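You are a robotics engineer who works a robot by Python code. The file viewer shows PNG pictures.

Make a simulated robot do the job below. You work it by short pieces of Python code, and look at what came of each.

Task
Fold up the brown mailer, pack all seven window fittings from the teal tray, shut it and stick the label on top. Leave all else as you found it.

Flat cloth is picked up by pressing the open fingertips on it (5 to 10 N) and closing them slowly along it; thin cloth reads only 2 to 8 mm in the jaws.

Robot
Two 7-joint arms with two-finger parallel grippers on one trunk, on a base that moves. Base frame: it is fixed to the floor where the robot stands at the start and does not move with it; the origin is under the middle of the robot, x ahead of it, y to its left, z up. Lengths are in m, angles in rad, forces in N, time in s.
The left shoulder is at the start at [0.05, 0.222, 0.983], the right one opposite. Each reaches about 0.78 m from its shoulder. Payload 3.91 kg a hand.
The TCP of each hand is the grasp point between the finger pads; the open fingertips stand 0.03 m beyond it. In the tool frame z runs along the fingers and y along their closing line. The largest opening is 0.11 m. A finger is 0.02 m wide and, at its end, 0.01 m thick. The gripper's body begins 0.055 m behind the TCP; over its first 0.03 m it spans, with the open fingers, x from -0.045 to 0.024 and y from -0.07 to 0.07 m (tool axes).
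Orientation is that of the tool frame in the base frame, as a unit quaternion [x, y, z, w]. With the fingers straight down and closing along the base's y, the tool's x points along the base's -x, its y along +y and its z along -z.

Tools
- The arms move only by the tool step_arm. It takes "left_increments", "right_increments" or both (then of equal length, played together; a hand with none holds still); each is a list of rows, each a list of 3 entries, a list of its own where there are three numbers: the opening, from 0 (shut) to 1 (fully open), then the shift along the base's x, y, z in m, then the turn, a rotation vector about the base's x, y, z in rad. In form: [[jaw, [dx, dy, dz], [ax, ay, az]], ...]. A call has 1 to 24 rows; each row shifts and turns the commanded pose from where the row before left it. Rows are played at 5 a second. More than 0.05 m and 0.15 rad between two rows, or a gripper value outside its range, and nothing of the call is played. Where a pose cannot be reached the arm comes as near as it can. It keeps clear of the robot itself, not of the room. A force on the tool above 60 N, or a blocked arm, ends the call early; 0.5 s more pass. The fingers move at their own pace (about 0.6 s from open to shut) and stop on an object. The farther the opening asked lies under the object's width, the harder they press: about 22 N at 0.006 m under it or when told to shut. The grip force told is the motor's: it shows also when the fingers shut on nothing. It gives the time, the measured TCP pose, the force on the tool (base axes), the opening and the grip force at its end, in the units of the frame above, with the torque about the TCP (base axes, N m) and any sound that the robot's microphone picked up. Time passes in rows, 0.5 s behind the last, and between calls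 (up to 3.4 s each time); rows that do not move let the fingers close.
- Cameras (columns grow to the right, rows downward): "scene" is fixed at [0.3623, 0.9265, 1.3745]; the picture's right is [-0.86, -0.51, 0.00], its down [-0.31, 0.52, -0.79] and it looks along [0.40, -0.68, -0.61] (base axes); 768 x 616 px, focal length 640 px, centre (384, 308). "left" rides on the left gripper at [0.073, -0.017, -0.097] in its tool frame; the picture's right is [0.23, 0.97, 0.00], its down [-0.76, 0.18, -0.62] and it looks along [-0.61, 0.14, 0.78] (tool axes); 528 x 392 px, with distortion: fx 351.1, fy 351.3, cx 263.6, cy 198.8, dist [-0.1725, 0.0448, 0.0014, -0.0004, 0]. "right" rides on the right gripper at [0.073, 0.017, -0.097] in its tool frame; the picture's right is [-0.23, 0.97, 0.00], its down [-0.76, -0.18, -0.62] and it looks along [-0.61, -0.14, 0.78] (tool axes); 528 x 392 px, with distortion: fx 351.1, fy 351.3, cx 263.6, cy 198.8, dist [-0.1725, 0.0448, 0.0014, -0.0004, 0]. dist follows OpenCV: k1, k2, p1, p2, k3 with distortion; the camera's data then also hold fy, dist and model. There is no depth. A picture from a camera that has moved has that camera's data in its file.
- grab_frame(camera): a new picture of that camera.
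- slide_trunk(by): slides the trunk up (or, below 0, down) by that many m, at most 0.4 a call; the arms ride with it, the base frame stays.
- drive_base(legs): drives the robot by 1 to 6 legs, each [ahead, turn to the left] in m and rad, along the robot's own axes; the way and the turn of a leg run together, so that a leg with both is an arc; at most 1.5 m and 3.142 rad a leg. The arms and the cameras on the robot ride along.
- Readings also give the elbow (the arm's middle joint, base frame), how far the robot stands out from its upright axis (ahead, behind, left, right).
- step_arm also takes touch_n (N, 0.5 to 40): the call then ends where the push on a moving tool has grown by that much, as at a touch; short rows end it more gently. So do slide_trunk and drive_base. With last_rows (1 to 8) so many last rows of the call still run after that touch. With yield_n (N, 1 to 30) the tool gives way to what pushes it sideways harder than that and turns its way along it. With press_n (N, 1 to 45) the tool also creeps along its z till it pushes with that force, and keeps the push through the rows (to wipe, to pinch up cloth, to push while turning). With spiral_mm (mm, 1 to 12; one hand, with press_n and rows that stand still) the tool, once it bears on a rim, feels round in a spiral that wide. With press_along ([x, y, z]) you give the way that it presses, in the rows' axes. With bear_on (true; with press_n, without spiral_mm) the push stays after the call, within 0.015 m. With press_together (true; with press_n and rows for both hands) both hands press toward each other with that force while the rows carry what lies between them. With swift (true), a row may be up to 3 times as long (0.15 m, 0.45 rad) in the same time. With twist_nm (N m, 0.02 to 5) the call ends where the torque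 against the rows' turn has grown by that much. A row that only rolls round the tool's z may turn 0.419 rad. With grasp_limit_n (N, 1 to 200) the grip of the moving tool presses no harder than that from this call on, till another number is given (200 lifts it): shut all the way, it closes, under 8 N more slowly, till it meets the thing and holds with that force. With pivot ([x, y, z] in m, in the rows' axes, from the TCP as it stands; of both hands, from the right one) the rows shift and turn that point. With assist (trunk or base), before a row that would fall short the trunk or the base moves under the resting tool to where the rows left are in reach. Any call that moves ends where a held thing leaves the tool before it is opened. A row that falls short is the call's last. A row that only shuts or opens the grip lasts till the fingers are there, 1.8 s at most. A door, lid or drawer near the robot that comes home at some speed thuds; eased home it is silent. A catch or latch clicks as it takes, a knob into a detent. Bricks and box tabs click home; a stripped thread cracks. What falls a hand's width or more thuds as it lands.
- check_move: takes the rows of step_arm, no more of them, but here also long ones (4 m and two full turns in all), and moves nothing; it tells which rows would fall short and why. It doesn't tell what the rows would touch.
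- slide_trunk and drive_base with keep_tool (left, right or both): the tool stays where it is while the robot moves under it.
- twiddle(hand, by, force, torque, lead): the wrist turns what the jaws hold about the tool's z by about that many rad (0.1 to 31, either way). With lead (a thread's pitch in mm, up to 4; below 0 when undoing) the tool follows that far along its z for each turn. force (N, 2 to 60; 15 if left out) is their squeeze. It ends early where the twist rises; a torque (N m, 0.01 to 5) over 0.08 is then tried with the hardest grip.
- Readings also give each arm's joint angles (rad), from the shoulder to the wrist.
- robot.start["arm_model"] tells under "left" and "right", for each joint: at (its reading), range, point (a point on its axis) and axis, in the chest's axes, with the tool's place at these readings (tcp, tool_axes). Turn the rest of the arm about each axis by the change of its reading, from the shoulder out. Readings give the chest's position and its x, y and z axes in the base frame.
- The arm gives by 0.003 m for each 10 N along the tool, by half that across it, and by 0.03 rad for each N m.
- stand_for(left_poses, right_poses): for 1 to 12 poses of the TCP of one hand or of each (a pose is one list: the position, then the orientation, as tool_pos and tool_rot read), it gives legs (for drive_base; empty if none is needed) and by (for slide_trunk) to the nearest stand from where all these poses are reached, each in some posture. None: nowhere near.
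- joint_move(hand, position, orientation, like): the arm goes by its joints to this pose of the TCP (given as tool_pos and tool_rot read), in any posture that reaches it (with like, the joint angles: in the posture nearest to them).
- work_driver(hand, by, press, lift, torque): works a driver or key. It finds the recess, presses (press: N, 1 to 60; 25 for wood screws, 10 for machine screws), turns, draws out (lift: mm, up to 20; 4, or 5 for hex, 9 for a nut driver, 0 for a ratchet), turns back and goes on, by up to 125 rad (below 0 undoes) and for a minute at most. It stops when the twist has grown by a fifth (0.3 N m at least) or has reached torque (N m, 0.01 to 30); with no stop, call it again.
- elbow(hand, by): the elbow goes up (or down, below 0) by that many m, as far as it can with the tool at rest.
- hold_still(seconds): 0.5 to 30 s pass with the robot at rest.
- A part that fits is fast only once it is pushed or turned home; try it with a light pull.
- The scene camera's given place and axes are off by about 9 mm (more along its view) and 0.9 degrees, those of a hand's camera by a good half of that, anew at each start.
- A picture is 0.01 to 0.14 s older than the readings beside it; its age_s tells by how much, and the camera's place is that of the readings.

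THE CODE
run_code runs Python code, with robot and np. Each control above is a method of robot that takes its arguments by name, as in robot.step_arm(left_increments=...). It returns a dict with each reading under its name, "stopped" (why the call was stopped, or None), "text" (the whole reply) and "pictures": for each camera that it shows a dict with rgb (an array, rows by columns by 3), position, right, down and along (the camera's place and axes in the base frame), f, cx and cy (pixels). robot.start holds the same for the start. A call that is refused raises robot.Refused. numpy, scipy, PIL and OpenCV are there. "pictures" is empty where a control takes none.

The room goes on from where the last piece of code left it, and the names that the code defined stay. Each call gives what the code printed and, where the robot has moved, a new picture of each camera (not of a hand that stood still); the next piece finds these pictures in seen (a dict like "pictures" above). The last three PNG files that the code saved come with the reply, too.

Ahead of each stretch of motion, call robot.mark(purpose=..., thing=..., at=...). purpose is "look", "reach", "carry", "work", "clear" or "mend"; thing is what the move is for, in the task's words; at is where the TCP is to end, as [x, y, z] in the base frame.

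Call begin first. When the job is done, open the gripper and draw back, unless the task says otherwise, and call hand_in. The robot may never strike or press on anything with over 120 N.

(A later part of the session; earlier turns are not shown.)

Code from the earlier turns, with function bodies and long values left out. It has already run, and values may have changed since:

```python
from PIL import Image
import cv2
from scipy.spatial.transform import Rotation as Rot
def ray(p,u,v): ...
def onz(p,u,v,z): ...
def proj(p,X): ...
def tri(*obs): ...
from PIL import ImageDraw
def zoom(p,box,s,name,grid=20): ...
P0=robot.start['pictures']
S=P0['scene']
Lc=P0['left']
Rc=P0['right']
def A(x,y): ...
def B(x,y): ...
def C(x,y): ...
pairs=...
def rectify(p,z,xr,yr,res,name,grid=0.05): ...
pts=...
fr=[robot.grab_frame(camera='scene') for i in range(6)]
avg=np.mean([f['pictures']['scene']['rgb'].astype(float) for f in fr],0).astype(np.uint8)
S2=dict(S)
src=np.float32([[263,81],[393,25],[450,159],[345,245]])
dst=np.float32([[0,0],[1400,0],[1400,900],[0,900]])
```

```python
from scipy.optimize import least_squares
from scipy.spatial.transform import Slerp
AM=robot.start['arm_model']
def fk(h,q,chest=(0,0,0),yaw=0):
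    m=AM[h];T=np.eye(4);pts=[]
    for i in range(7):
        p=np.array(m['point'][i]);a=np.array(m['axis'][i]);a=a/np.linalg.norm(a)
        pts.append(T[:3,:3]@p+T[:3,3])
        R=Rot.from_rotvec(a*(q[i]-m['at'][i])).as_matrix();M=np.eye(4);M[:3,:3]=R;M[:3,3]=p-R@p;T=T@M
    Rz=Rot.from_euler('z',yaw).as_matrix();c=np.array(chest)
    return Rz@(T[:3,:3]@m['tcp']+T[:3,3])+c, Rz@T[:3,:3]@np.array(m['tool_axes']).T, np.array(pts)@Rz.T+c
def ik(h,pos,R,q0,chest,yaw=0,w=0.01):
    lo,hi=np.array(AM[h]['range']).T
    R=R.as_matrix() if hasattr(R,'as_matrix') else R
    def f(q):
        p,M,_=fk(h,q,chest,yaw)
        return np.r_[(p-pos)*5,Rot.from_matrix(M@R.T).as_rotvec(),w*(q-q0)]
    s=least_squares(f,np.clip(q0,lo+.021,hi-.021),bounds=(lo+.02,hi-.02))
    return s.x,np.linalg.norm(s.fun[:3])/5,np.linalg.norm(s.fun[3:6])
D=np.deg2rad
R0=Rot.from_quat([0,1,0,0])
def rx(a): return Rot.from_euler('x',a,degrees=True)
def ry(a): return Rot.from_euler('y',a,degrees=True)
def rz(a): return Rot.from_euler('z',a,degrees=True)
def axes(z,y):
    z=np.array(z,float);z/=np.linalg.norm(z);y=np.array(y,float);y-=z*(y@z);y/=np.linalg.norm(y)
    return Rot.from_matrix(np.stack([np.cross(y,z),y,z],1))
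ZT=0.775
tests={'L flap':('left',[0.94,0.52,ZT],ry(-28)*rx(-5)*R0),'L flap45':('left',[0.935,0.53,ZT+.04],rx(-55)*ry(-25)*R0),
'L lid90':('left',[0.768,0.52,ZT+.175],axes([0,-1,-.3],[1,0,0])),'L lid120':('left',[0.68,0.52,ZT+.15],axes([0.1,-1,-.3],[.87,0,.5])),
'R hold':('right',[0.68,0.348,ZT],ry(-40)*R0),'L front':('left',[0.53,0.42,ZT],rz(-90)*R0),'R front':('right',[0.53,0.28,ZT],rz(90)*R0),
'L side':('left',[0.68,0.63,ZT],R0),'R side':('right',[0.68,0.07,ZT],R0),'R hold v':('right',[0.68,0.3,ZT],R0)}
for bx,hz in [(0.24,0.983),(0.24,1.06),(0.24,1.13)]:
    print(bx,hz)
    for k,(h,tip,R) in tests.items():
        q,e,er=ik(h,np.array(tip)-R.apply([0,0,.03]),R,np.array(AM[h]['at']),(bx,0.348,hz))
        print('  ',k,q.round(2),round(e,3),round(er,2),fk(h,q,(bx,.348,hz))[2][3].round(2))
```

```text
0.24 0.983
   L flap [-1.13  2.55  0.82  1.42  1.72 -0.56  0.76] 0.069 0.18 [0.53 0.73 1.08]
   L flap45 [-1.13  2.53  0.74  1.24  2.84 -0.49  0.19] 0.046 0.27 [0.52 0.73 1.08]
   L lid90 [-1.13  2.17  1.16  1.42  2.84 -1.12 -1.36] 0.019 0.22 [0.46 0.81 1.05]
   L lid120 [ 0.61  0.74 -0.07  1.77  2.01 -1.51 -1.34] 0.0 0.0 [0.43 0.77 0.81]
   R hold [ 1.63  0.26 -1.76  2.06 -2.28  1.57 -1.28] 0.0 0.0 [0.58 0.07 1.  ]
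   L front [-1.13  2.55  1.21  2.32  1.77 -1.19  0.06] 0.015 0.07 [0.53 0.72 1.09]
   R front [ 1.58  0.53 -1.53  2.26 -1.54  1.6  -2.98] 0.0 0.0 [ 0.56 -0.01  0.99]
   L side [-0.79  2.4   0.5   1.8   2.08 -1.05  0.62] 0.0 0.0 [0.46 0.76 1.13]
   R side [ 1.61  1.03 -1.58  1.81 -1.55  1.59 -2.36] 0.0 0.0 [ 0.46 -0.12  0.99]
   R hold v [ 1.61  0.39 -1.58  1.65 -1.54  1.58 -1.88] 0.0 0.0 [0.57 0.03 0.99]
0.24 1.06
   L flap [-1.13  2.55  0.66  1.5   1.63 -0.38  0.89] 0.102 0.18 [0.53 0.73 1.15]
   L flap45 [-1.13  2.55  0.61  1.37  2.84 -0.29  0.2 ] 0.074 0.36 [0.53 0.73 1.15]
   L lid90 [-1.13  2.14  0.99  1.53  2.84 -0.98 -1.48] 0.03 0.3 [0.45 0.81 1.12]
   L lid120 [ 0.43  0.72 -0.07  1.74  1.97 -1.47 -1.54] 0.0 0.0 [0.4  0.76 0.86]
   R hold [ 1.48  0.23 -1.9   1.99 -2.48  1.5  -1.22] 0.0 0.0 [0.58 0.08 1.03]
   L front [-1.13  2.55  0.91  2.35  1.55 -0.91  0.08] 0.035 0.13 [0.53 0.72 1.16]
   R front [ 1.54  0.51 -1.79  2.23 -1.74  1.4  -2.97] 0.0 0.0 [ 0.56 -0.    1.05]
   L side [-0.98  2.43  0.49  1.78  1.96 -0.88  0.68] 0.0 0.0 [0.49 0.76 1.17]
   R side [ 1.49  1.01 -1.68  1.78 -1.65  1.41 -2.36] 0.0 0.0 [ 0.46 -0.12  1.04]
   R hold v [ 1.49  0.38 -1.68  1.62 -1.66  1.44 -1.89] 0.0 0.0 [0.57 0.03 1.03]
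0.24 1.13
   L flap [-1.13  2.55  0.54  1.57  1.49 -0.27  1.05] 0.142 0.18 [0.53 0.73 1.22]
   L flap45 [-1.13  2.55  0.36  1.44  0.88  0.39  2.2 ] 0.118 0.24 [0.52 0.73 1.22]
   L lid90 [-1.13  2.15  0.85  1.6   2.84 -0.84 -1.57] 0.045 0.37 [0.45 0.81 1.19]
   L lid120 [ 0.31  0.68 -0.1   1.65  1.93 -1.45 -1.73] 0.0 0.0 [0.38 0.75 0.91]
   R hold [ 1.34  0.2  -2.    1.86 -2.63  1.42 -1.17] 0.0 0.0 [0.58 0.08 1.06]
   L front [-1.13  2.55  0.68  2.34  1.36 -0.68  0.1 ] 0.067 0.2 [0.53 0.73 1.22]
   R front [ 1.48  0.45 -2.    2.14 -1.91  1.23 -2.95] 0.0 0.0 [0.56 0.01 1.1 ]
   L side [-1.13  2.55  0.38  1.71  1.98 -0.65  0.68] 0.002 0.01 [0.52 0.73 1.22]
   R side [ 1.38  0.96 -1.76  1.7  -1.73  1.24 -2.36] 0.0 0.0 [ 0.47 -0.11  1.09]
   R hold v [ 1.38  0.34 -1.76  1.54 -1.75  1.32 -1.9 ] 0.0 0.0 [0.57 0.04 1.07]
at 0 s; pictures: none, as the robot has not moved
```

```python
rng=np.random.default_rng(0)
def allik(h,pos,R,chest,n=25,yaw=0):
    lo,hi=np.array(AM[h]['range']).T;out=[]
    for i in range(n):
        q0=lo+(hi-lo)*rng.uniform(.1,.9,7)
        q,e,er=ik(h,pos,R,q0,chest,yaw,w=0.002)
        if e<.002 and er<.01: out.append(q)
    return out
for k in ['L flap','L lid90','L front','L side']:
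    h,tip,R=tests[k];print(k)
    for q in allik(h,np.array(tip)-R.apply([0,0,.03]),R,(0.24,.348,1.04),14): print('  ',q.round(2),fk(h,q,(.24,.348,1.04))[2][3].round(2))
```

```text
L flap
   [ 1.65  0.29 -2.13  0.82  1.84 -0.77  0.51] [0.58 0.64 1.05]
   [ 1.77 -0.3   2.53  0.82 -2.09 -0.68 -0.44] [0.58 0.49 1.08]
   [ 1.69 -0.38  2.24  0.82 -1.79 -0.79 -0.5 ] [0.57 0.47 1.06]
   [ 1.15  0.23 -0.77  0.82 -2.43  1.25 -2.8 ] [0.56 0.62 0.93]
   [ 1.35  0.34 -1.34  0.82 -1.98  1.07 -2.66] [0.57 0.65 0.98]
   [ 1.47  0.35 -1.64  0.82 -1.74  0.96 -2.62] [0.57 0.65 1.01]
   [ 1.05  0.05 -0.27  0.82  0.28 -1.35  0.15] [0.56 0.58 0.91]
   [ 1.05  0.06 -0.3   0.82  0.3  -1.35  0.16] [0.56 0.58 0.91]
   [ 1.13  0.21 -0.7   0.82  0.65 -1.27  0.31] [0.56 0.62 0.93]
   [ 1.56  0.33 -1.89  0.82 -1.53  0.86 -2.61] [0.58 0.65 1.03]
   [ 1.13  0.21 -0.7   0.82  0.65 -1.27  0.31] [0.56 0.62 0.93]
L lid90
   [ 1.99 -0.04  2.46  1.21  1.65  1.99  0.78] [0.57 0.57 1.15]
   [2.02 0.01 2.55 1.21 1.56 1.93 0.78] [0.56 0.58 1.16]
   [ 0.9   0.26  0.19  1.21  1.49 -1.99 -1.08] [0.53 0.65 0.88]
   [ 0.89  0.38  0.02  1.21  1.66 -1.87 -1.08] [0.52 0.68 0.88]
   [ 1.8   0.87 -2.06  1.21  0.02  1.25  1.41] [0.49 0.79 1.08]
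   [ 1.48  0.92 -1.51  1.21 -0.34  1.28  1.63] [0.49 0.79 1.02]
   [ 1.97  0.78 -2.42  1.21 -2.84 -1.28 -1.9 ] [0.5  0.77 1.11]
   [ 0.9   0.26  0.19  1.21  1.49 -1.99 -1.08] [0.53 0.65 0.88]
   [ 1.35  0.9  -1.28  1.21 -0.49  1.32  1.71] [0.49 0.79 1.  ]
   [2.02 0.01 2.55 1.21 1.56 1.93 0.78] [0.56 0.58 1.16]
   [-1.13  2.4   0.63  1.21  0.37  1.29  1.2 ] [0.5  0.76 1.12]
   [ 0.89  0.3   0.13  1.21 -1.59  1.95  2.07] [0.52 0.66 0.88]
L front
   [ 0.97  0.47 -1.17  2.26  1.19 -1.97  0.03] [0.52 0.69 0.89]
   [ 2.43 -0.06 -2.55  2.25 -0.95  0.42  2.98] [0.5  0.54 1.25]
L side
   [ 1.92  0.95 -2.18  1.79  1.7  -1.21  0.76] [0.47 0.8  1.09]
   [ 1.05  0.97 -1.03  1.79  1.31 -1.72  0.73] [0.45 0.81 0.96]
   [ 1.56  1.03 -1.7   1.79  1.53 -1.43  0.77] [0.46 0.81 1.04]
   [ 2.16  0.79 -2.55  1.79 -1.24  1.   -2.44] [0.48 0.77 1.15]
   [ 0.74  0.77 -0.56  1.79  1.05 -1.99  0.61] [0.45 0.77 0.89]
   [ 0.74  0.77 -0.56  1.79  1.05 -1.99  0.61] [0.45 0.77 0.89]
   [ 1.58  1.02 -1.73  1.79  1.54 -1.42  0.77] [0.46 0.81 1.04]
at 0 s; pictures: none, as the robot has not moved
```

```python
ST={}
def upd(r,show=True):
    for k,v in r.items():
        if k not in('pictures',): ST[k]=v
    if show:
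        print('stopped:',r.get('stopped'))
        for h in('left','right'):
            if h+'_tool_pos' in r:
                print(' ',h[0].upper(),r[h+'_tool_pos'],'F',r.get(h+'_ft_force'),'T',r.get(h+'_wrist_torque'),'gap',r.get(h+'_finger_gap'),'g',r.get(h+'_grasp_force'),'q',np.round(r.get(h+'_joint angles'),2))
        known=('time_s','left_','right_','trunk travel','robot x','stands out','chest')
        for l in r['text'].split('\n'):
            if not l.startswith(known): print('  >',l)
    return r
upd(robot.start,False)
robot.mark(purpose='reach',thing='brown mailer',at=[0.64,0.372,0.99])
a=float(np.arctan2(0.3465,0.239));d=float(np.hypot(0.3465,0.239))
r=upd(robot.drive_base(legs=[[0,a],[d,0],[0,-a]]))
print(r['text'])
```

```text
stopped: None
  L [0.5784, 0.7531, 1.0207] F [0.2, 0.2, 0.4] T [-0.01, 0.02, 0.01] gap 0.1101 g 0.1 q [ 0.02  2.08  0.34  1.74  2.14 -1.8   0.32]
  R [0.6435, 0.3664, 0.9929] F [0.0, 0.3, -0.8] T [0.03, 0.0, -0.04] gap 0.1099 g 0.0 q [ 1.92  0.12 -1.36  1.4  -1.25  1.87 -1.78]
time_s: 7.6
left_tool_pos: [0.5784, 0.7531, 1.0207]
left_tool_rot: [0.003, 1.0, 0.0, 0.0]
left_ft_force: [0.2, 0.2, 0.4]
left_wrist_torque: [-0.01, 0.02, 0.01]
left_finger_gap: 0.1101
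left_grasp_force: 0.1
left_joint angles: [0.021, 2.077, 0.344, 1.735, 2.145, -1.805, 0.318]
left_elbow: [0.309, 0.826, 1.1319]
right_tool_pos: [0.6435, 0.3664, 0.9929]
right_tool_rot: [0.004, 1.0, 0.0, -0.001]
right_ft_force: [0.0, 0.3, -0.8]
right_wrist_torque: [0.03, 0.0, -0.04]
right_finger_gap: 0.1099
right_grasp_force: 0.0
right_joint angles: [1.925, 0.122, -1.356, 1.4, -1.253, 1.871, -1.777]
right_elbow: [0.5676, 0.1065, 1.091]
trunk travel left (down, up): [-0.225, 0.257]
robot x, y, heading: [0.2426, 0.3446, -0.008]
stands out: [0.448, 0.293, 0.549, 0.302]
chest position: [0.2418, 0.3462, 0.9826]
chest axes: [[1.0, -0.006, 0.0], [0.006, 1.0, -0.0002], [0.0, 0.0002, 1.0]]
at 8 s; pictures: scene, right, left
```

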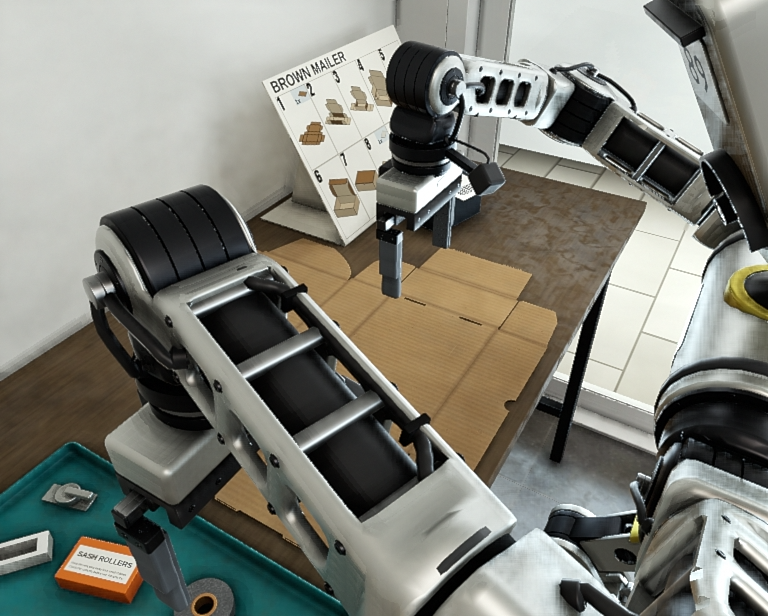

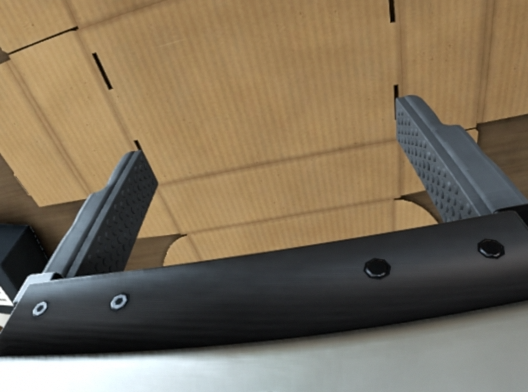

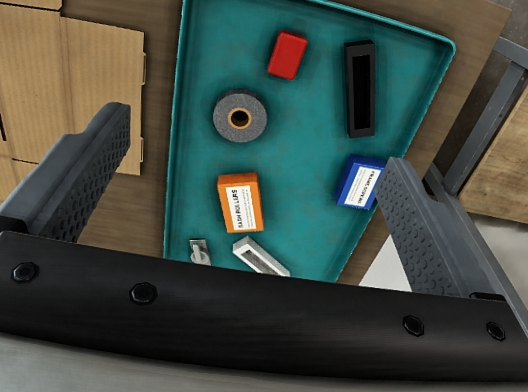

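```python
import copy
P1=copy.deepcopy(seen); ST1=dict(ST)
rectify(P1['left'],0.778,(0.48,1.0),(0.42,1.08),0.0005,'a.png')
rectify(P1['right'],0.778,(0.52,1.05),(0.02,0.66),0.0005,'b.png')
zoom(P1['scene'],(360,30,560,310),4,'c.png',20)
```

```text
at 8 s; pictures: a.png, b.png, c.png
```

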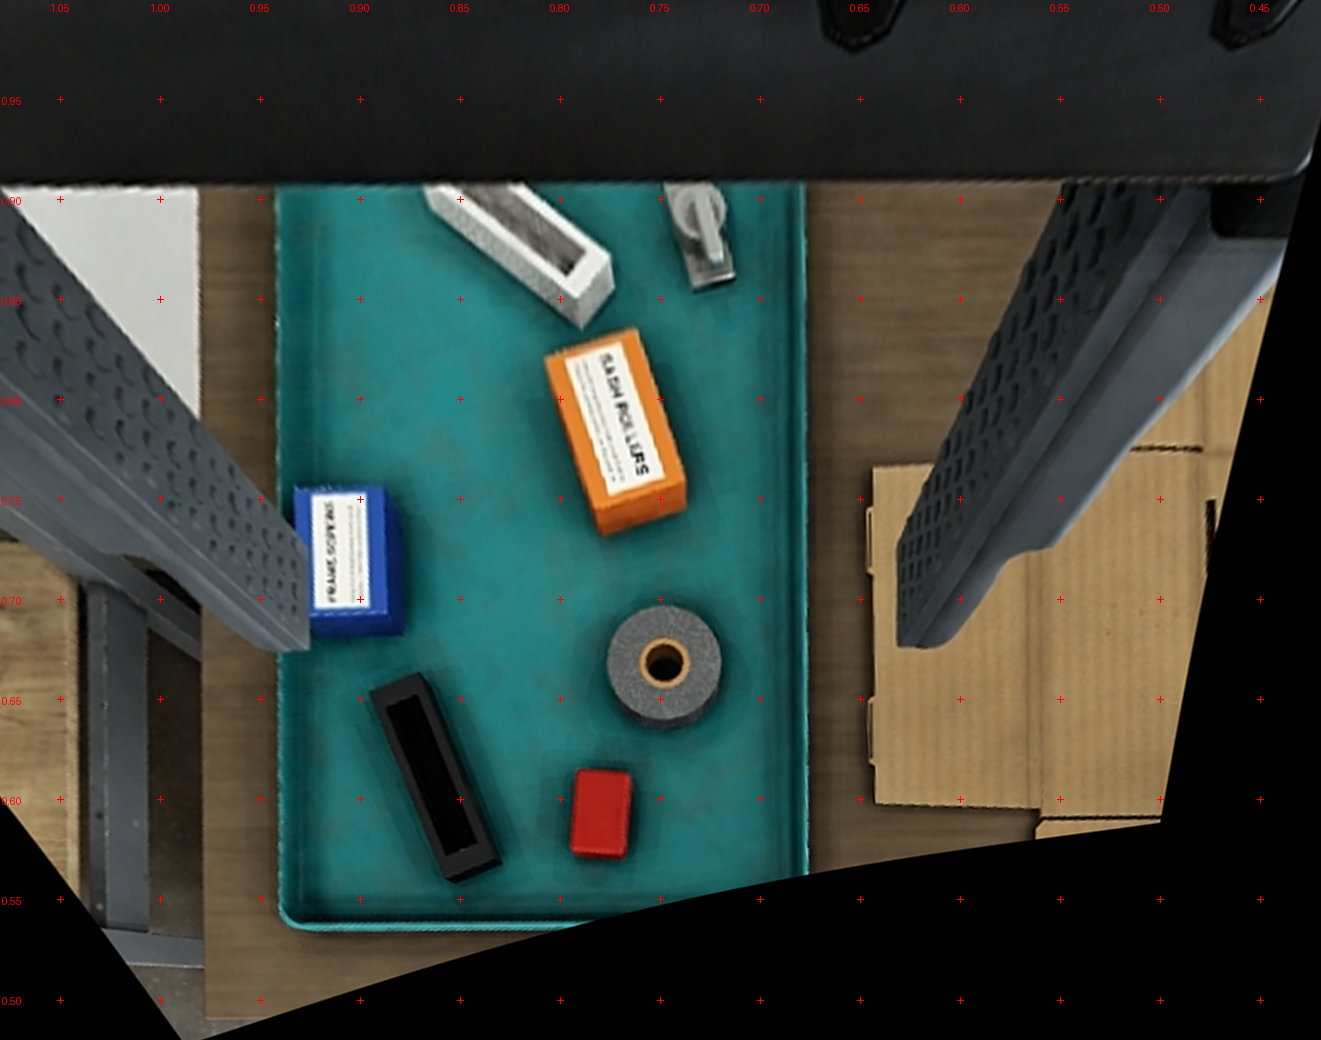

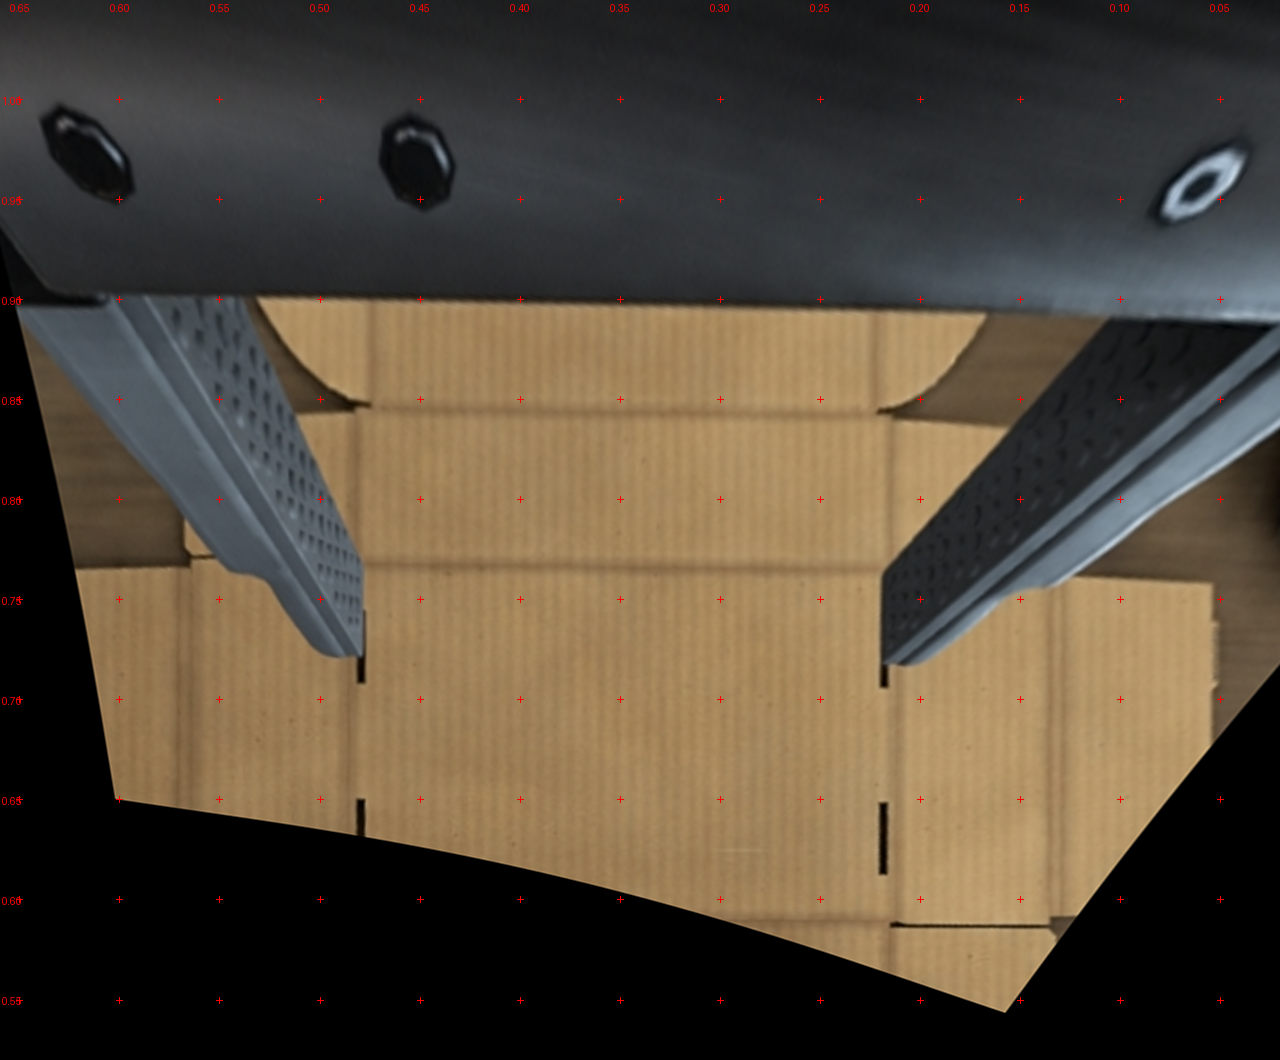

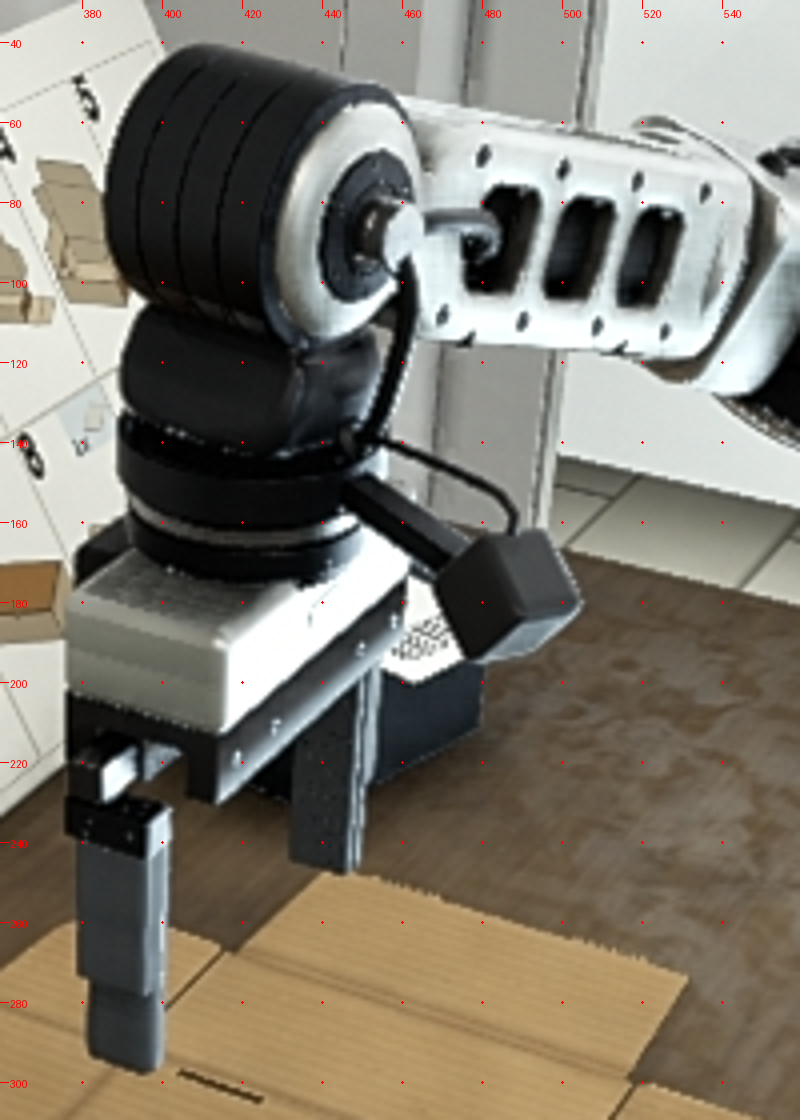

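```python
def pose(h): return np.array(ST[h+'_tool_pos']),Rot.from_quat(ST[h+'_tool_rot'])
def chest():
    a=np.array(ST['chest axes']); return np.array(ST['chest position']),float(np.arctan2(a[0][1],a[0][0]))
JAW={'left':1.0,'right':1.0}
def tcp_for(pt,R,off=(0,0,.03)): return np.array(pt,float)-R.apply(off)
def dense(start,wps,v=0.03,w=0.11):
    # wps: (pos,R,jaw[,nrows]); returns list of (pos,R,jaw), one per row
    out=[];p0,Q0,j0=start
    for wp in wps:
        p1,Q1,j1=np.array(wp[0],float),wp[1],wp[2]
        n=max(1,int(np.ceil(np.linalg.norm(p1-p0)/v-1e-6)),int(np.ceil((Q1*Q0.inv()).magnitude()/w-1e-6)))
        if len(wp)>3: n=max(wp[3],int(np.ceil(np.linalg.norm(p1-p0)/.048)),int(np.ceil((Q1*Q0.inv()).magnitude()/.145)))
        rv=(Q1*Q0.inv()).as_rotvec()
        for i in range(1,n+1):
            t=i/n; out.append((p0+(p1-p0)*t,Rot.from_rotvec(rv*t)*Q0,j0+(j1-j0)*t))
        p0,Q0,j0=p1,Q1,j1
    return out
def torows(start,seq):
    p0,Q0=start[0],start[1];rows=[]
    for p,Q,j in seq:
        rows.append([float(np.clip(j,0,1)),[float(x) for x in p-p0],[float(x) for x in (Q*Q0.inv()).as_rotvec()]]);p0,Q0=p,Q
    return rows
def here(h): p,Q=pose(h); return (p,Q,JAW[h])
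def play(left=None,right=None,starts=None,show=True,**kw):
    seqs={h:s for h,s in(('left',left),('right',right)) if s is not None}
    n=max(len(s) for s in seqs.values());rows={}
    for h,s in seqs.items():
        s=list(s)+[s[-1]]*(n-len(s)); rows[h]=torows((starts or {}).get(h) or here(h),s)
    k=int(np.ceil(n/24));m=int(np.ceil(n/k))
    for i in range(0,n,m):
        r=robot.step_arm(**{h+'_increments':v[i:i+m] for h,v in rows.items()},**kw)
        for h in rows: JAW[h]=rows[h][i:i+m][-1][0]
        last=(i+m>=n) or r['stopped']
        upd(r,show and last)
        if r['stopped']: break
    return r
def chk(h,seq):
    rows=torows(here(h),seq)
    if len(rows)>24:
        idx=np.unique(np.linspace(0,len(seq)-1,24).round().astype(int)); rows=torows(here(h),[seq[i] for i in idx])
    print(h,len(seq),robot.check_move(**{h+'_increments':rows})['text'])
def sim(h,seq,q=None,every=3):
    c,yaw=chest();q=np.array(ST[h+'_joint angles']) if q is None else np.array(q)
    for i,(p,Q,j) in enumerate(seq):
        q,e,er=ik(h,p,Q,q,c,yaw)
        if i%every==0 or i==len(seq)-1: print(i,p.round(3),q.round(2),round(e,3),round(er,2),'elb',fk(h,q,c,yaw)[2][3].round(2))
    return q
RL=rx(-6)*ry(-22)*R0
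print(RL.as_matrix().round(3))
gapL=0.05
padL=(0.01,gapL/2,0.03)   # lowest corner of the outer pad
pL=tcp_for([0.932,0.556,ZT+0.075],RL,padL);print(pL)
c,yaw=chest()
qL,e,er=ik('left',pL,RL,np.array([1.5,.35,-1.7,.8,1.45,-.95,.5]),c,yaw);print(qL,e,er)
q0=np.array(ST['left_joint angles'])
for t in np.linspace(0,1,9):
    p,M,pts=fk('left',q0+(qL-q0)*t,c,yaw);print(p.round(3),M[:,2].round(2),pts[3].round(2))
RH=ry(-40)*R0
seqR=dense(here('right'),[(tcp_for([0.69,0.348,0.778+0.012],RH,(0.01,0,.03)),RH,1.0)])
chk('right',seqR);sim('right',seqR)
```

```text
[[-0.927 -0.     0.375]
 [-0.039  0.995 -0.097]
 [-0.373 -0.105 -0.922]]
[0.93   0.5344 0.884 ]
[ 1.7126  0.276  -1.5951  0.6035  1.6034 -1.2951  0.3588] 2.0085035301024777e-05 0.00013543064124169255
[0.579 0.753 1.02 ] [-0.  0. -1.] [0.31 0.83 1.13]
[0.592 0.816 0.983] [ 0.13 -0.21 -0.97] [0.29 0.85 1.07]
[0.619 0.847 0.921] [ 0.22 -0.38 -0.9 ] [0.31 0.87 1.  ]
[0.665 0.837 0.854] [ 0.25 -0.51 -0.82] [0.34 0.86 0.95]
[0.724 0.79  0.801] [ 0.23 -0.58 -0.79] [0.4  0.84 0.91]
[0.785 0.72  0.775] [ 0.18 -0.58 -0.8 ] [0.46 0.8  0.91]
[0.84  0.645 0.778] [ 0.16 -0.49 -0.85] [0.52 0.75 0.93]
[0.889 0.582 0.812] [ 0.21 -0.33 -0.92] [0.56 0.69 0.97]
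[0.93  0.534 0.884] [ 0.37 -0.1  -0.92] [0.58 0.63 1.02]
right 7 every row is in reach
0 [0.648 0.364 0.968] [ 1.9   0.17 -1.39  1.53 -1.35  1.8  -1.74] 0.0 0.0 elb [0.57 0.09 1.08]
3 [0.663 0.356 0.894] [ 1.82  0.25 -1.54  1.83 -1.71  1.6  -1.57] 0.0 0.0 elb [0.57 0.07 1.06]
6 [0.678 0.348 0.819] [ 1.72  0.25 -1.77  2.01 -2.19  1.51 -1.32] 0.0 0.0 elb [0.58 0.07 1.02]
at 8 s; pictures: scene
```

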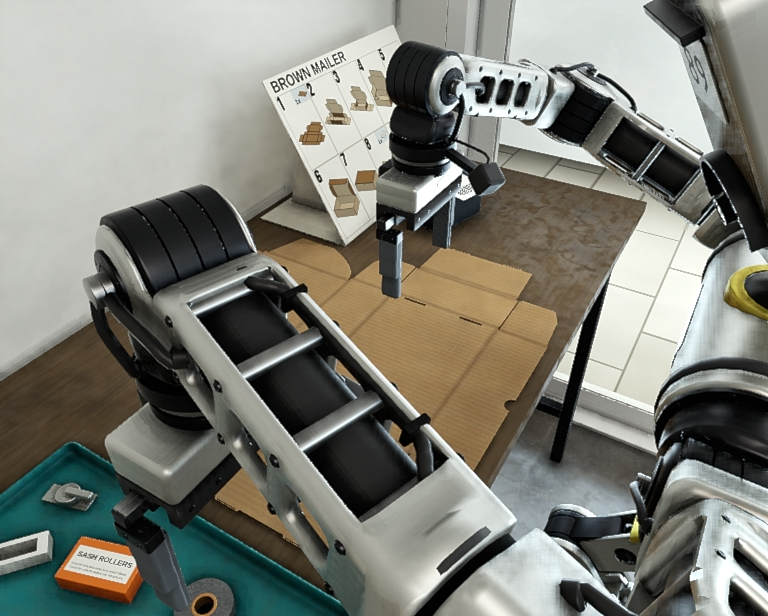

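```python
pL2=tcp_for([0.932,0.556,ZT+0.015],RL,padL)
jL=gapL/0.11
seqL=dense(here('left'),[(pL,RL,jL),(pL2,RL,jL)])
r=robot.check_move(left_increments=torows(here('left'),seqL));print({k:v for k,v in r.items() if k!='pictures'})
```

```text
{'stopped': None, 'text': 'left hand would fall short: row 12, 13, 14, 15, 17 (row 12: joint 1, 2 at its end (1 is at the shoulder); short by 0.007 m and 0.0 rad; another posture of the arm reaches the last pose; with assist the robot looks for a place from which the rows are in reach)', 'left hand would fall short': 'row 12, 13, 14, 15, 17 (row 12: joint 1, 2 at its end (1 is at the shoulder); short by 0.007 m and 0.0 rad; another posture of the arm reaches the last pose; with assist the robot looks for a place from which the rows are in reach)'}
at 8 s; pictures: scene
```

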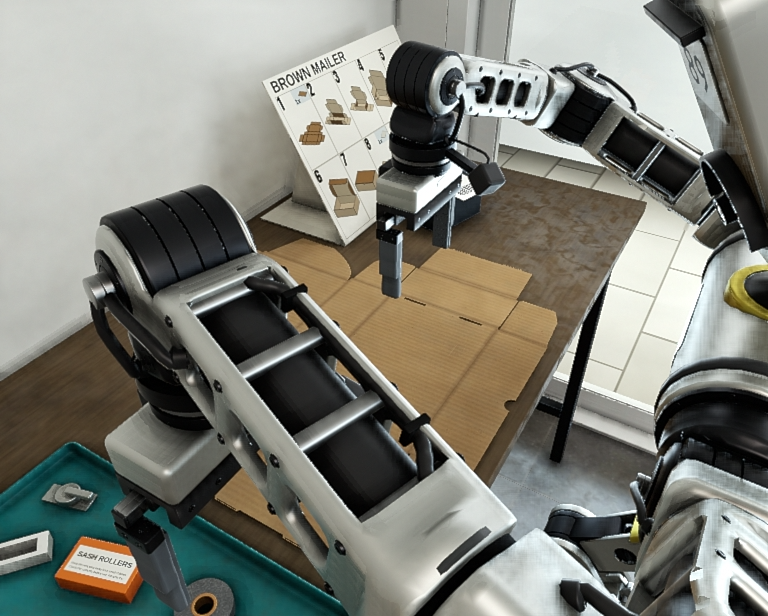

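```python
for tgt,Rt in [([0.88,0.56,0.98],rx(-6)*ry(-32)*R0),([0.90,0.55,0.96],rx(-6)*ry(-30)*R0),([0.86,0.57,1.0],rx(-6)*ry(-32)*R0)]:
  for qg in ([1.5,.6,-1.5,1.1,1.45,-1.3,.5],[1.9,.5,-2.0,1.1,1.7,-1.1,.5]):
    qL,e,er=ik('left',np.array(tgt),Rt,np.array(qg),c,yaw)
    ps=np.array([fk('left',q0+(qL-q0)*t,c,yaw)[0] for t in np.linspace(0,1,21)])
    a_,b_=ps[0],ps[-1];u=(b_-a_)/np.linalg.norm(b_-a_);dev=np.linalg.norm((ps-a_)-np.outer((ps-a_)@u,u),axis=1).max()
    print(tgt,qL.round(2),round(e,4),'minz',ps[:,2].min().round(3),'dev',dev.round(3))
```

```text
[0.88, 0.56, 0.98] [ 1.8   0.59 -1.41  1.16  1.4  -1.39  0.62] 0.0 minz 0.872 dev 0.164
[0.88, 0.56, 0.98] [ 2.07  0.57 -1.92  1.16  1.75 -1.15  0.62] 0.0 minz 0.862 dev 0.157
[0.9, 0.55, 0.96] [ 1.77  0.5  -1.43  1.02  1.41 -1.37  0.56] 0.0 minz 0.851 dev 0.178
[0.9, 0.55, 0.96] [ 2.    0.48 -1.91  1.02  1.79 -1.16  0.55] 0.0 minz 0.839 dev 0.17
[0.86, 0.57, 1.0] [ 1.83  0.65 -1.39  1.24  1.42 -1.45  0.64] 0.0 minz 0.89 dev 0.154
[0.86, 0.57, 1.0] [ 2.13  0.63 -1.91  1.24  1.76 -1.2   0.63] 0.0 minz 0.88 dev 0.147
at 8 s; pictures: none, as the robot has not moved
```

```python
Rt=rx(-6)*ry(-32)*R0
robot.mark(purpose='reach',thing='brown mailer lid flap',at=[float(x) for x in pL2])
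try:
    r=upd(robot.joint_move(hand='left',position=[0.88,0.56,0.98],orientation=[float(x) for x in Rt.as_quat()],like=[1.8,0.59,-1.41,1.16,1.4,-1.39,0.62]))
    pR=tcp_for([0.69,0.348,0.778+0.014],RH,(0.01,0,.03))
    seqL=dense(here('left'),[(pL2,RL,jL,8)]);seqR=dense(here('right'),[(pR,RH,1.0,8)])
    t=robot.check_move(left_increments=torows(here('left'),seqL),right_increments=torows(here('right'),seqR))['text'];print(t)
    if 'short' not in t: r=play(seqL,seqR)
except robot.Refused as e: print('refused',e)
```

```text
stopped: None
  L [0.8808, 0.5601, 0.9809] F [-0.2, 0.4, 0.2] T [0.01, 0.02, -0.02] gap 0.1101 g 0.1 q [ 1.81  0.59 -1.43  1.16  1.41 -1.38  0.62]
  R [0.6436, 0.366, 0.9928] F [-0.1, -0.8, 0.5] T [0.01, 0.01, -0.01] gap 0.1099 g 0.1 q [ 1.93  0.12 -1.36  1.4  -1.25  1.87 -1.78]
every row is in reach
stopped: None
  L [0.9293, 0.535, 0.8223] F [-0.3, -0.3, -0.7] T [0.0, 0.04, 0.01] gap 0.0504 g 0.0 q [ 1.55  0.31 -1.44  0.68  1.41 -1.24  0.4 ]
  R [0.6784, 0.35, 0.8205] F [0.5, 0.3, -0.1] T [-0.02, -0.02, -0.02] gap 0.1099 g 0.1 q [ 1.79  0.23 -1.83  2.   -2.15  1.45 -1.28]
  > left joints allow a turn about the tool's z of: [3.316, -2.618]
  > right joints allow a turn about the tool's z of: [4.887, -1.92]
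at 14 s; pictures: scene, right, left
```

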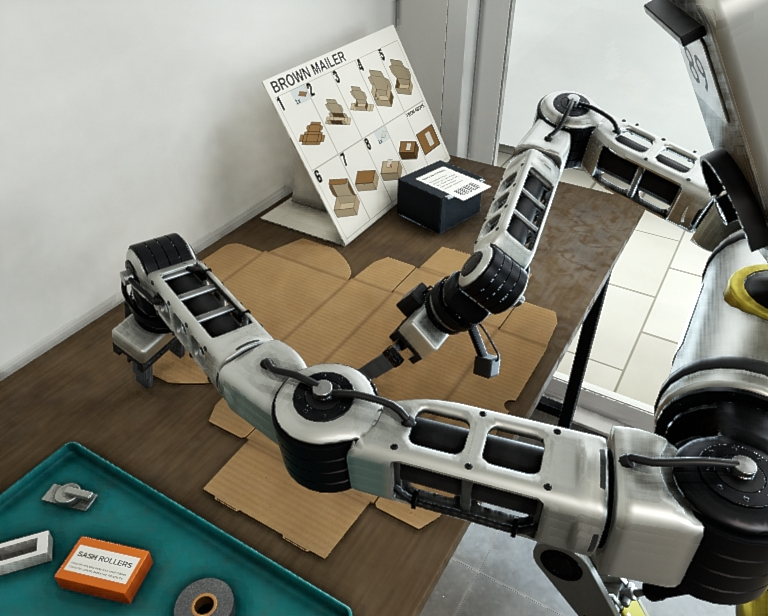

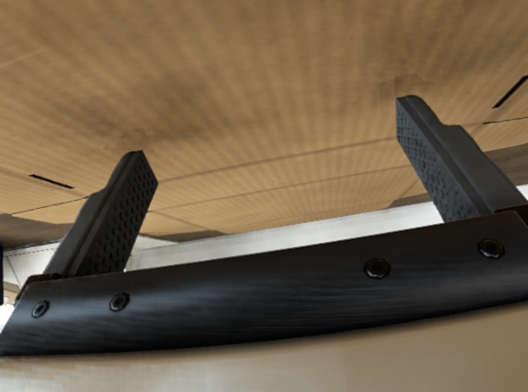

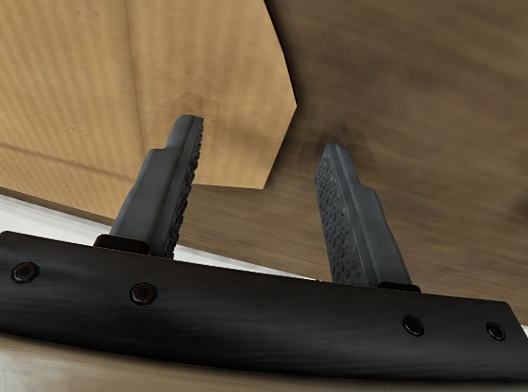

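```python
P2=copy.deepcopy(seen)
print(tri((P2['left'],297,104),(S,*A(143,472))),tri((P2['left'],263.5,188),(S,*A(39,422))))
for z in(0.776,0.778,0.781): print(z,onz(P2['left'],297,104,z),onz(P2['left'],263.5,188,z))
p,Q=pose('left')
print('pad corners',proj(P2['left'],[p+Q.apply([sx*0.01,sy*0.0252,0.03]) for sy in(1,-1) for sx in(1,-1)]))
zoom(P2['left'],(150,80,400,220),5,'a.png',20)
robot.mark(purpose='work',thing='hold down the mailer base',at=[0.678,0.348,0.806])
r=upd(robot.step_arm(right_increments=[[1,[0,0,-0.004],[0,0,0]]]*6,touch_n=4))
```

```text
(array([0.9262, 0.5399, 0.7764]), [0.0008, 0.0008]) (array([0.9899, 0.5408, 0.779 ]), [0.0018, 0.0018])
0.776 [0.9276 0.54   0.776 ] [0.9977 0.5409 0.776 ]
0.778 [0.9258 0.5398 0.778 ] [0.9945 0.5406 0.778 ]
0.781 [0.923  0.5393 0.781 ] [0.9898 0.5401 0.781 ]
pad corners [[328.992  142.5907]
 [314.0224 181.003 ]
 [207.0922 117.0482]
 [200.6433 159.1857]]
stopped: stopped in row 4 (right hand): the force on the tool changed by as much as was asked; the commanded pose now lies on the row's line, as far along as the tool got
  L [0.9292, 0.5351, 0.8221] F [-0.2, 0.8, -0.1] T [0.0, 0.0, -0.01] gap 0.0504 g 0.1 q [ 1.55  0.31 -1.44  0.68  1.41 -1.24  0.4 ]
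  R [0.679, 0.3515, 0.8132] F [0.6, 0.3, 0.9] T [0.02, -0.03, 0.01] gap 0.1099 g 0.1 q [ 1.78  0.22 -1.85  2.   -2.17  1.44 -1.26]
  > right joints allow a turn about the tool's z of: [4.887, -2.094]
  > stopped in row 4 (right hand): the force on the tool changed by as much as was asked; the commanded pose now lies on the row's line, as far along as the tool got
at 15 s; pictures: scene, right, a.png
```

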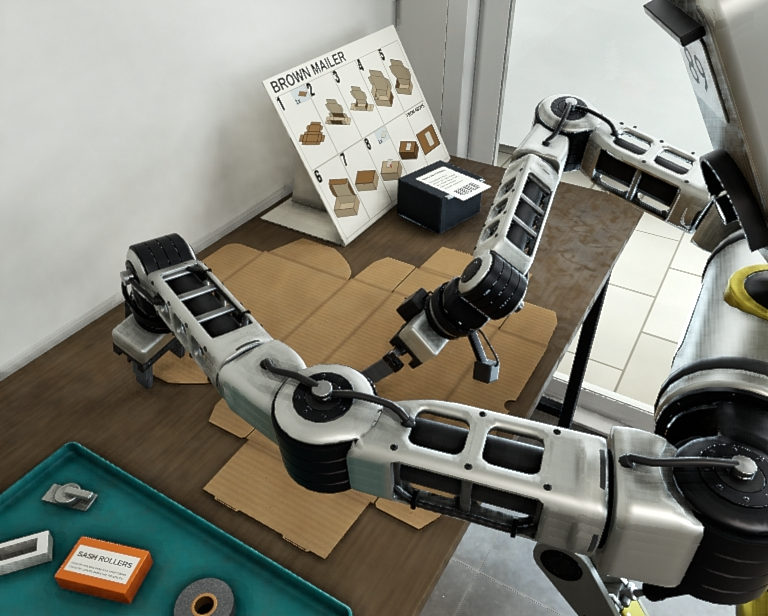

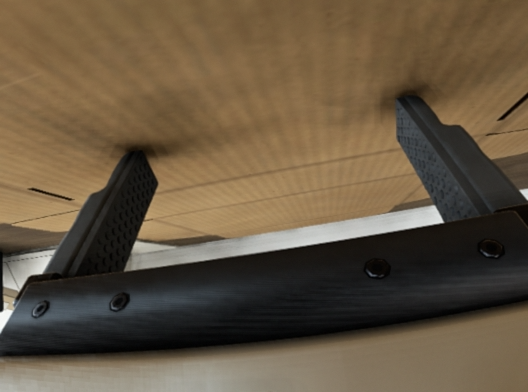

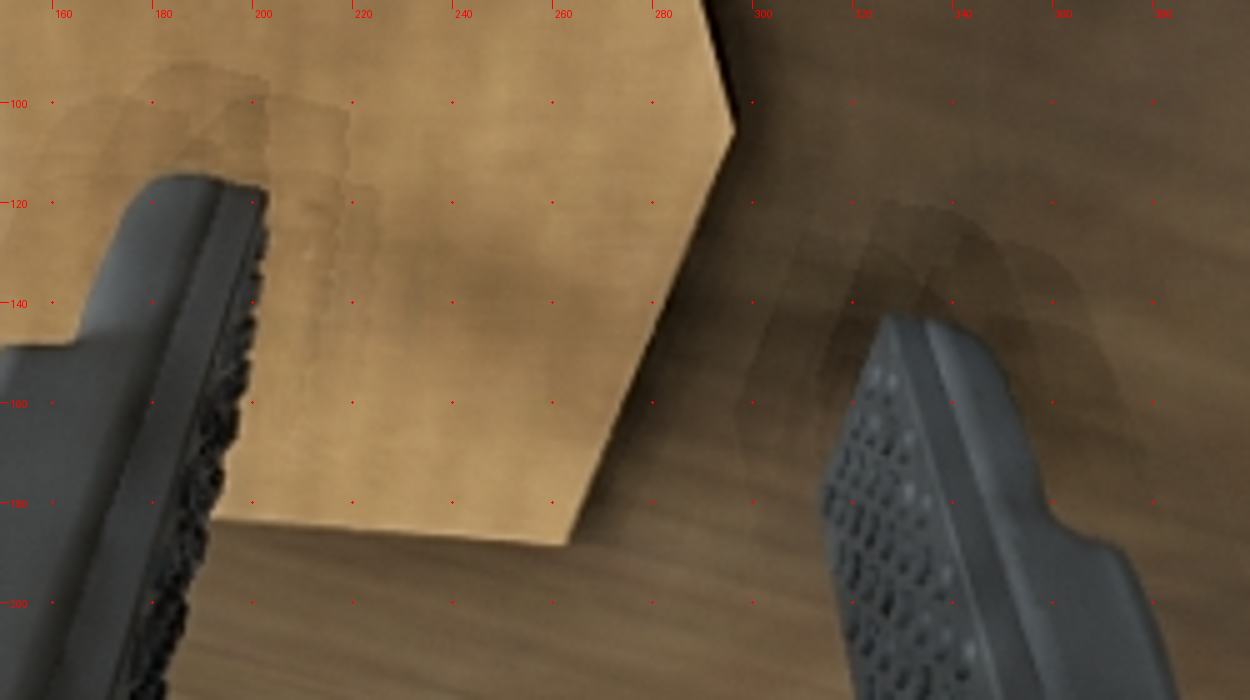

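```python
Z3=[0,0,0]
r=upd(robot.step_arm(right_increments=[[1,Z3,Z3]]*5,press_n=18,press_along=[0,0,-1],bear_on=True))
robot.mark(purpose='reach',thing='brown mailer lid flap',at=[0.932,0.528,0.812])
r=upd(robot.step_arm(left_increments=[[jL,[0.001,-0.002,-0.003],Z3]]*3+[[jL,[0,0,-0.002],Z3]]*6,touch_n=3))
p,Q=pose('left');print('pad corner',p+Q.apply(padL))
```

```text
stopped: None
  L [0.928, 0.5348, 0.8235] F [0.0, -0.1, 0.7] T [-0.01, 0.03, -0.05] gap 0.0504 g 0.0 q [ 1.55  0.31 -1.44  0.68  1.41 -1.24  0.4 ]
  R [0.6785, 0.3515, 0.8127] F [-1.1, -2.5, 18.1] T [-0.09, -0.14, 0.06] gap 0.1099 g 0.1 q [ 1.78  0.22 -1.86  2.   -2.19  1.45 -1.25]
  > right joints allow a turn about the tool's z of: [4.887, -2.094]
stopped: stopped in row 5 (left hand): the force on the tool changed by as much as was asked; the commanded pose now lies on the row's line, as far along as the tool got
  L [0.9321, 0.5285, 0.8146] F [0.7, 0.6, -0.2] T [0.02, 0.0, -0.02] gap 0.0504 g 0.0 q [ 1.54  0.28 -1.43  0.63  1.4  -1.23  0.38]
  R [0.6785, 0.3515, 0.8127] F [-2.2, -3.4, 17.8] T [-0.05, -0.18, 0.02] gap 0.1099 g 0.1 q [ 1.78  0.22 -1.86  2.   -2.19  1.45 -1.25]
  > left joints allow a turn about the tool's z of: [3.316, -2.618]
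  > stopped in row 5 (left hand): the force on the tool changed by as much as was asked; the commanded pose now lies on the row's line, as far along as the tool got
pad corner [0.934  0.5501 0.7806]
at 18 s; pictures: scene, left
```

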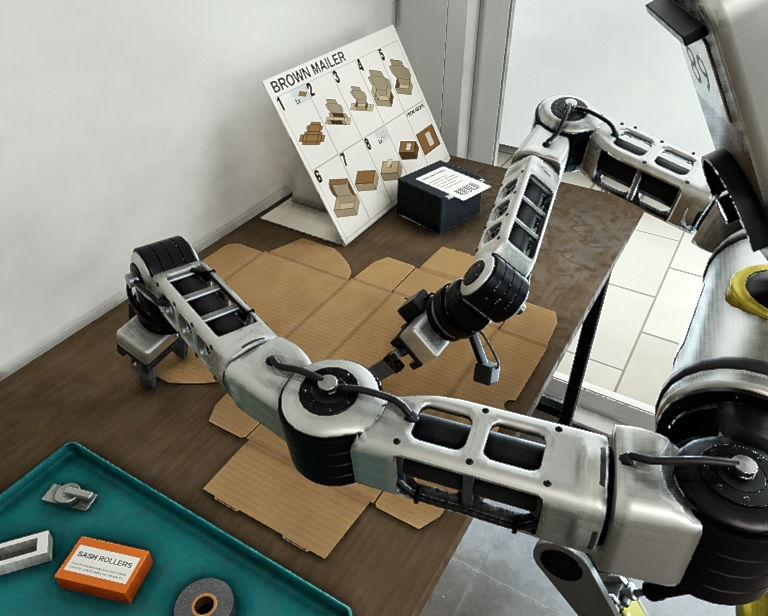

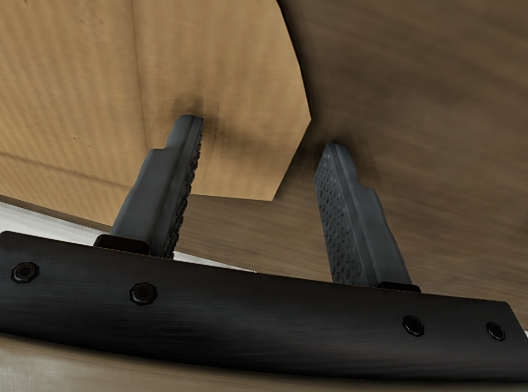

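```python
ZT=0.780
robot.mark(purpose='work',thing='fold up the back wall and lid',at=[0.93,0.53,0.84])
r=upd(robot.step_arm(left_increments=[[jL,[0,-0.002,0],Z3]]*8,touch_n=2.0))
p,Q=pose('left');print('pad corner',p+Q.apply(padL))
```

```text
stopped: stopped in row 3 (left hand): the force on the tool changed by as much as was asked; the commanded pose now lies on the row's line, as far along as the tool got
  L [0.9317, 0.5253, 0.8155] F [0.9, 0.3, -0.2] T [0.01, 0.04, 0.01] gap 0.0504 g 0.2 q [ 1.54  0.27 -1.43  0.63  1.4  -1.23  0.39]
  R [0.6785, 0.3515, 0.8127] F [-1.3, -2.4, 17.0] T [-0.07, -0.15, 0.08] gap 0.1099 g 0.0 q [ 1.78  0.22 -1.86  2.   -2.19  1.45 -1.25]
  > left joints allow a turn about the tool's z of: [3.316, -2.618]
  > stopped in row 3 (left hand): the force on the tool changed by as much as was asked; the commanded pose now lies on the row's line, as far along as the tool got
pad corner [0.9337 0.5469 0.7815]
at 19 s; pictures: scene, left
```

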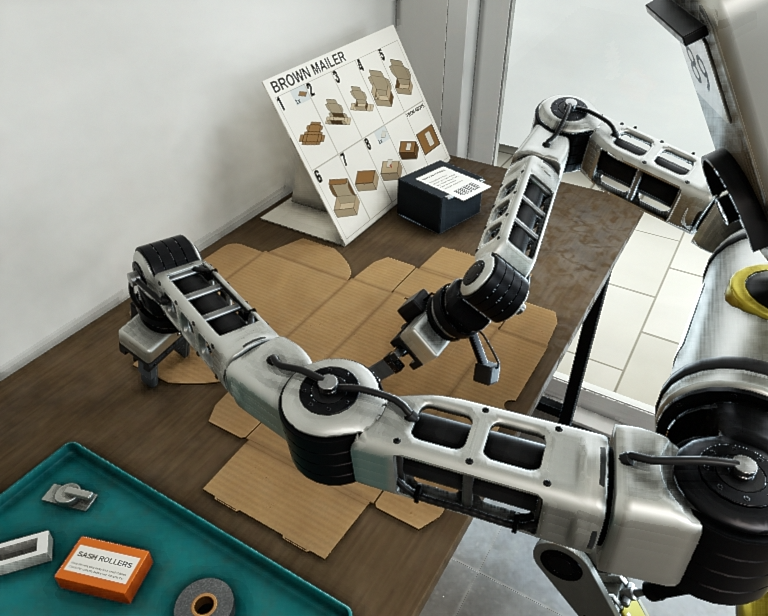

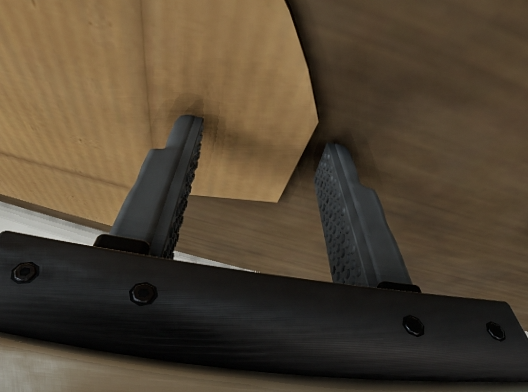

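```python
r=upd(robot.step_arm(left_increments=[[jL,[0,-0.002,-0.0004],Z3]]*3))
p,Q=pose('left');print('pad corner',p+Q.apply(padL))
```

```text
stopped: None
  L [0.9309, 0.5211, 0.814] F [0.2, 1.9, 2.0] T [0.12, 0.0, -0.03] gap 0.0509 g 1.0 q [ 1.54  0.26 -1.43  0.63  1.39 -1.23  0.4 ]
  R [0.6785, 0.3515, 0.8127] F [-1.6, -2.9, 16.5] T [-0.09, -0.15, 0.07] gap 0.1099 g 0.0 q [ 1.78  0.22 -1.86  2.   -2.19  1.45 -1.25]
  > left joints allow a turn about the tool's z of: [3.316, -2.618]
pad corner [0.9329 0.5429 0.7801]
at 20 s; pictures: scene, left
```

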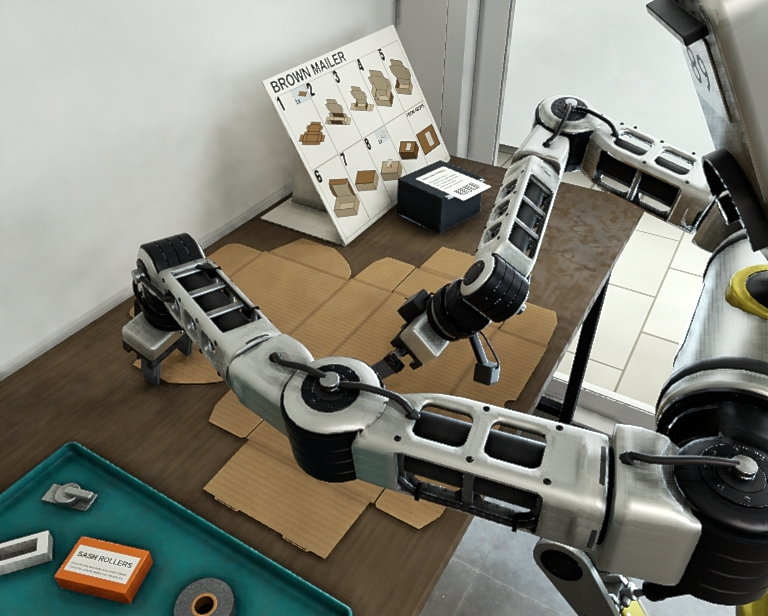

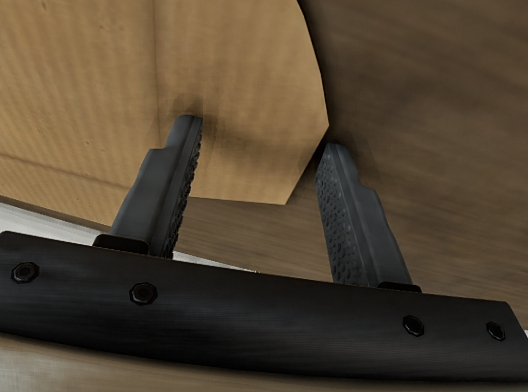

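```python
p,Q=pose('left');piv=Q.apply(padL)
print(onz(seen['left'],329.5,124,0.783),onz(seen['left'],287,204,0.783))
rows=[[jL,[0,-0.001,0.0002],Z3]]+[[jL,Z3,Z3]]*4+[[jL,[0,0,0.002],[-D(1),0,0]]]*2+[[jL,[0,0,0.0035],[-D(2.5),0,0]]]*3+[[jL,[0,0,0.0045],[-D(5),0,0]]]*6
r=upd(robot.step_arm(left_increments=rows,press_n=4,press_along=[0,-1,0],pivot=[float(x) for x in piv]))
p,Q=pose('left');print('pad corner',p+Q.apply(padL),Q.as_matrix().round(2))
```

```text
[0.9212 0.538  0.783 ] [0.9862 0.5395 0.783 ]
stopped: None
  L [0.9308, 0.5307, 0.8619] F [-0.9, -0.3, 1.1] T [0.03, 0.02, 0.02] gap 0.0503 g 0.0 q [ 1.43  0.39 -1.01  0.54  1.79 -1.23  0.17]
  R [0.6786, 0.3514, 0.8127] F [-1.9, -1.1, 16.9] T [-0.1, -0.17, -0.05] gap 0.1099 g 0.0 q [ 1.78  0.22 -1.86  2.   -2.19  1.45 -1.25]
  > left joints allow a turn about the tool's z of: [3.142, -2.793]
pad corner [0.9328 0.5256 0.822 ] [[-0.93 -0.    0.38]
 [-0.27  0.7  -0.66]
 [-0.26 -0.72 -0.65]]
at 23 s; pictures: scene, left
```

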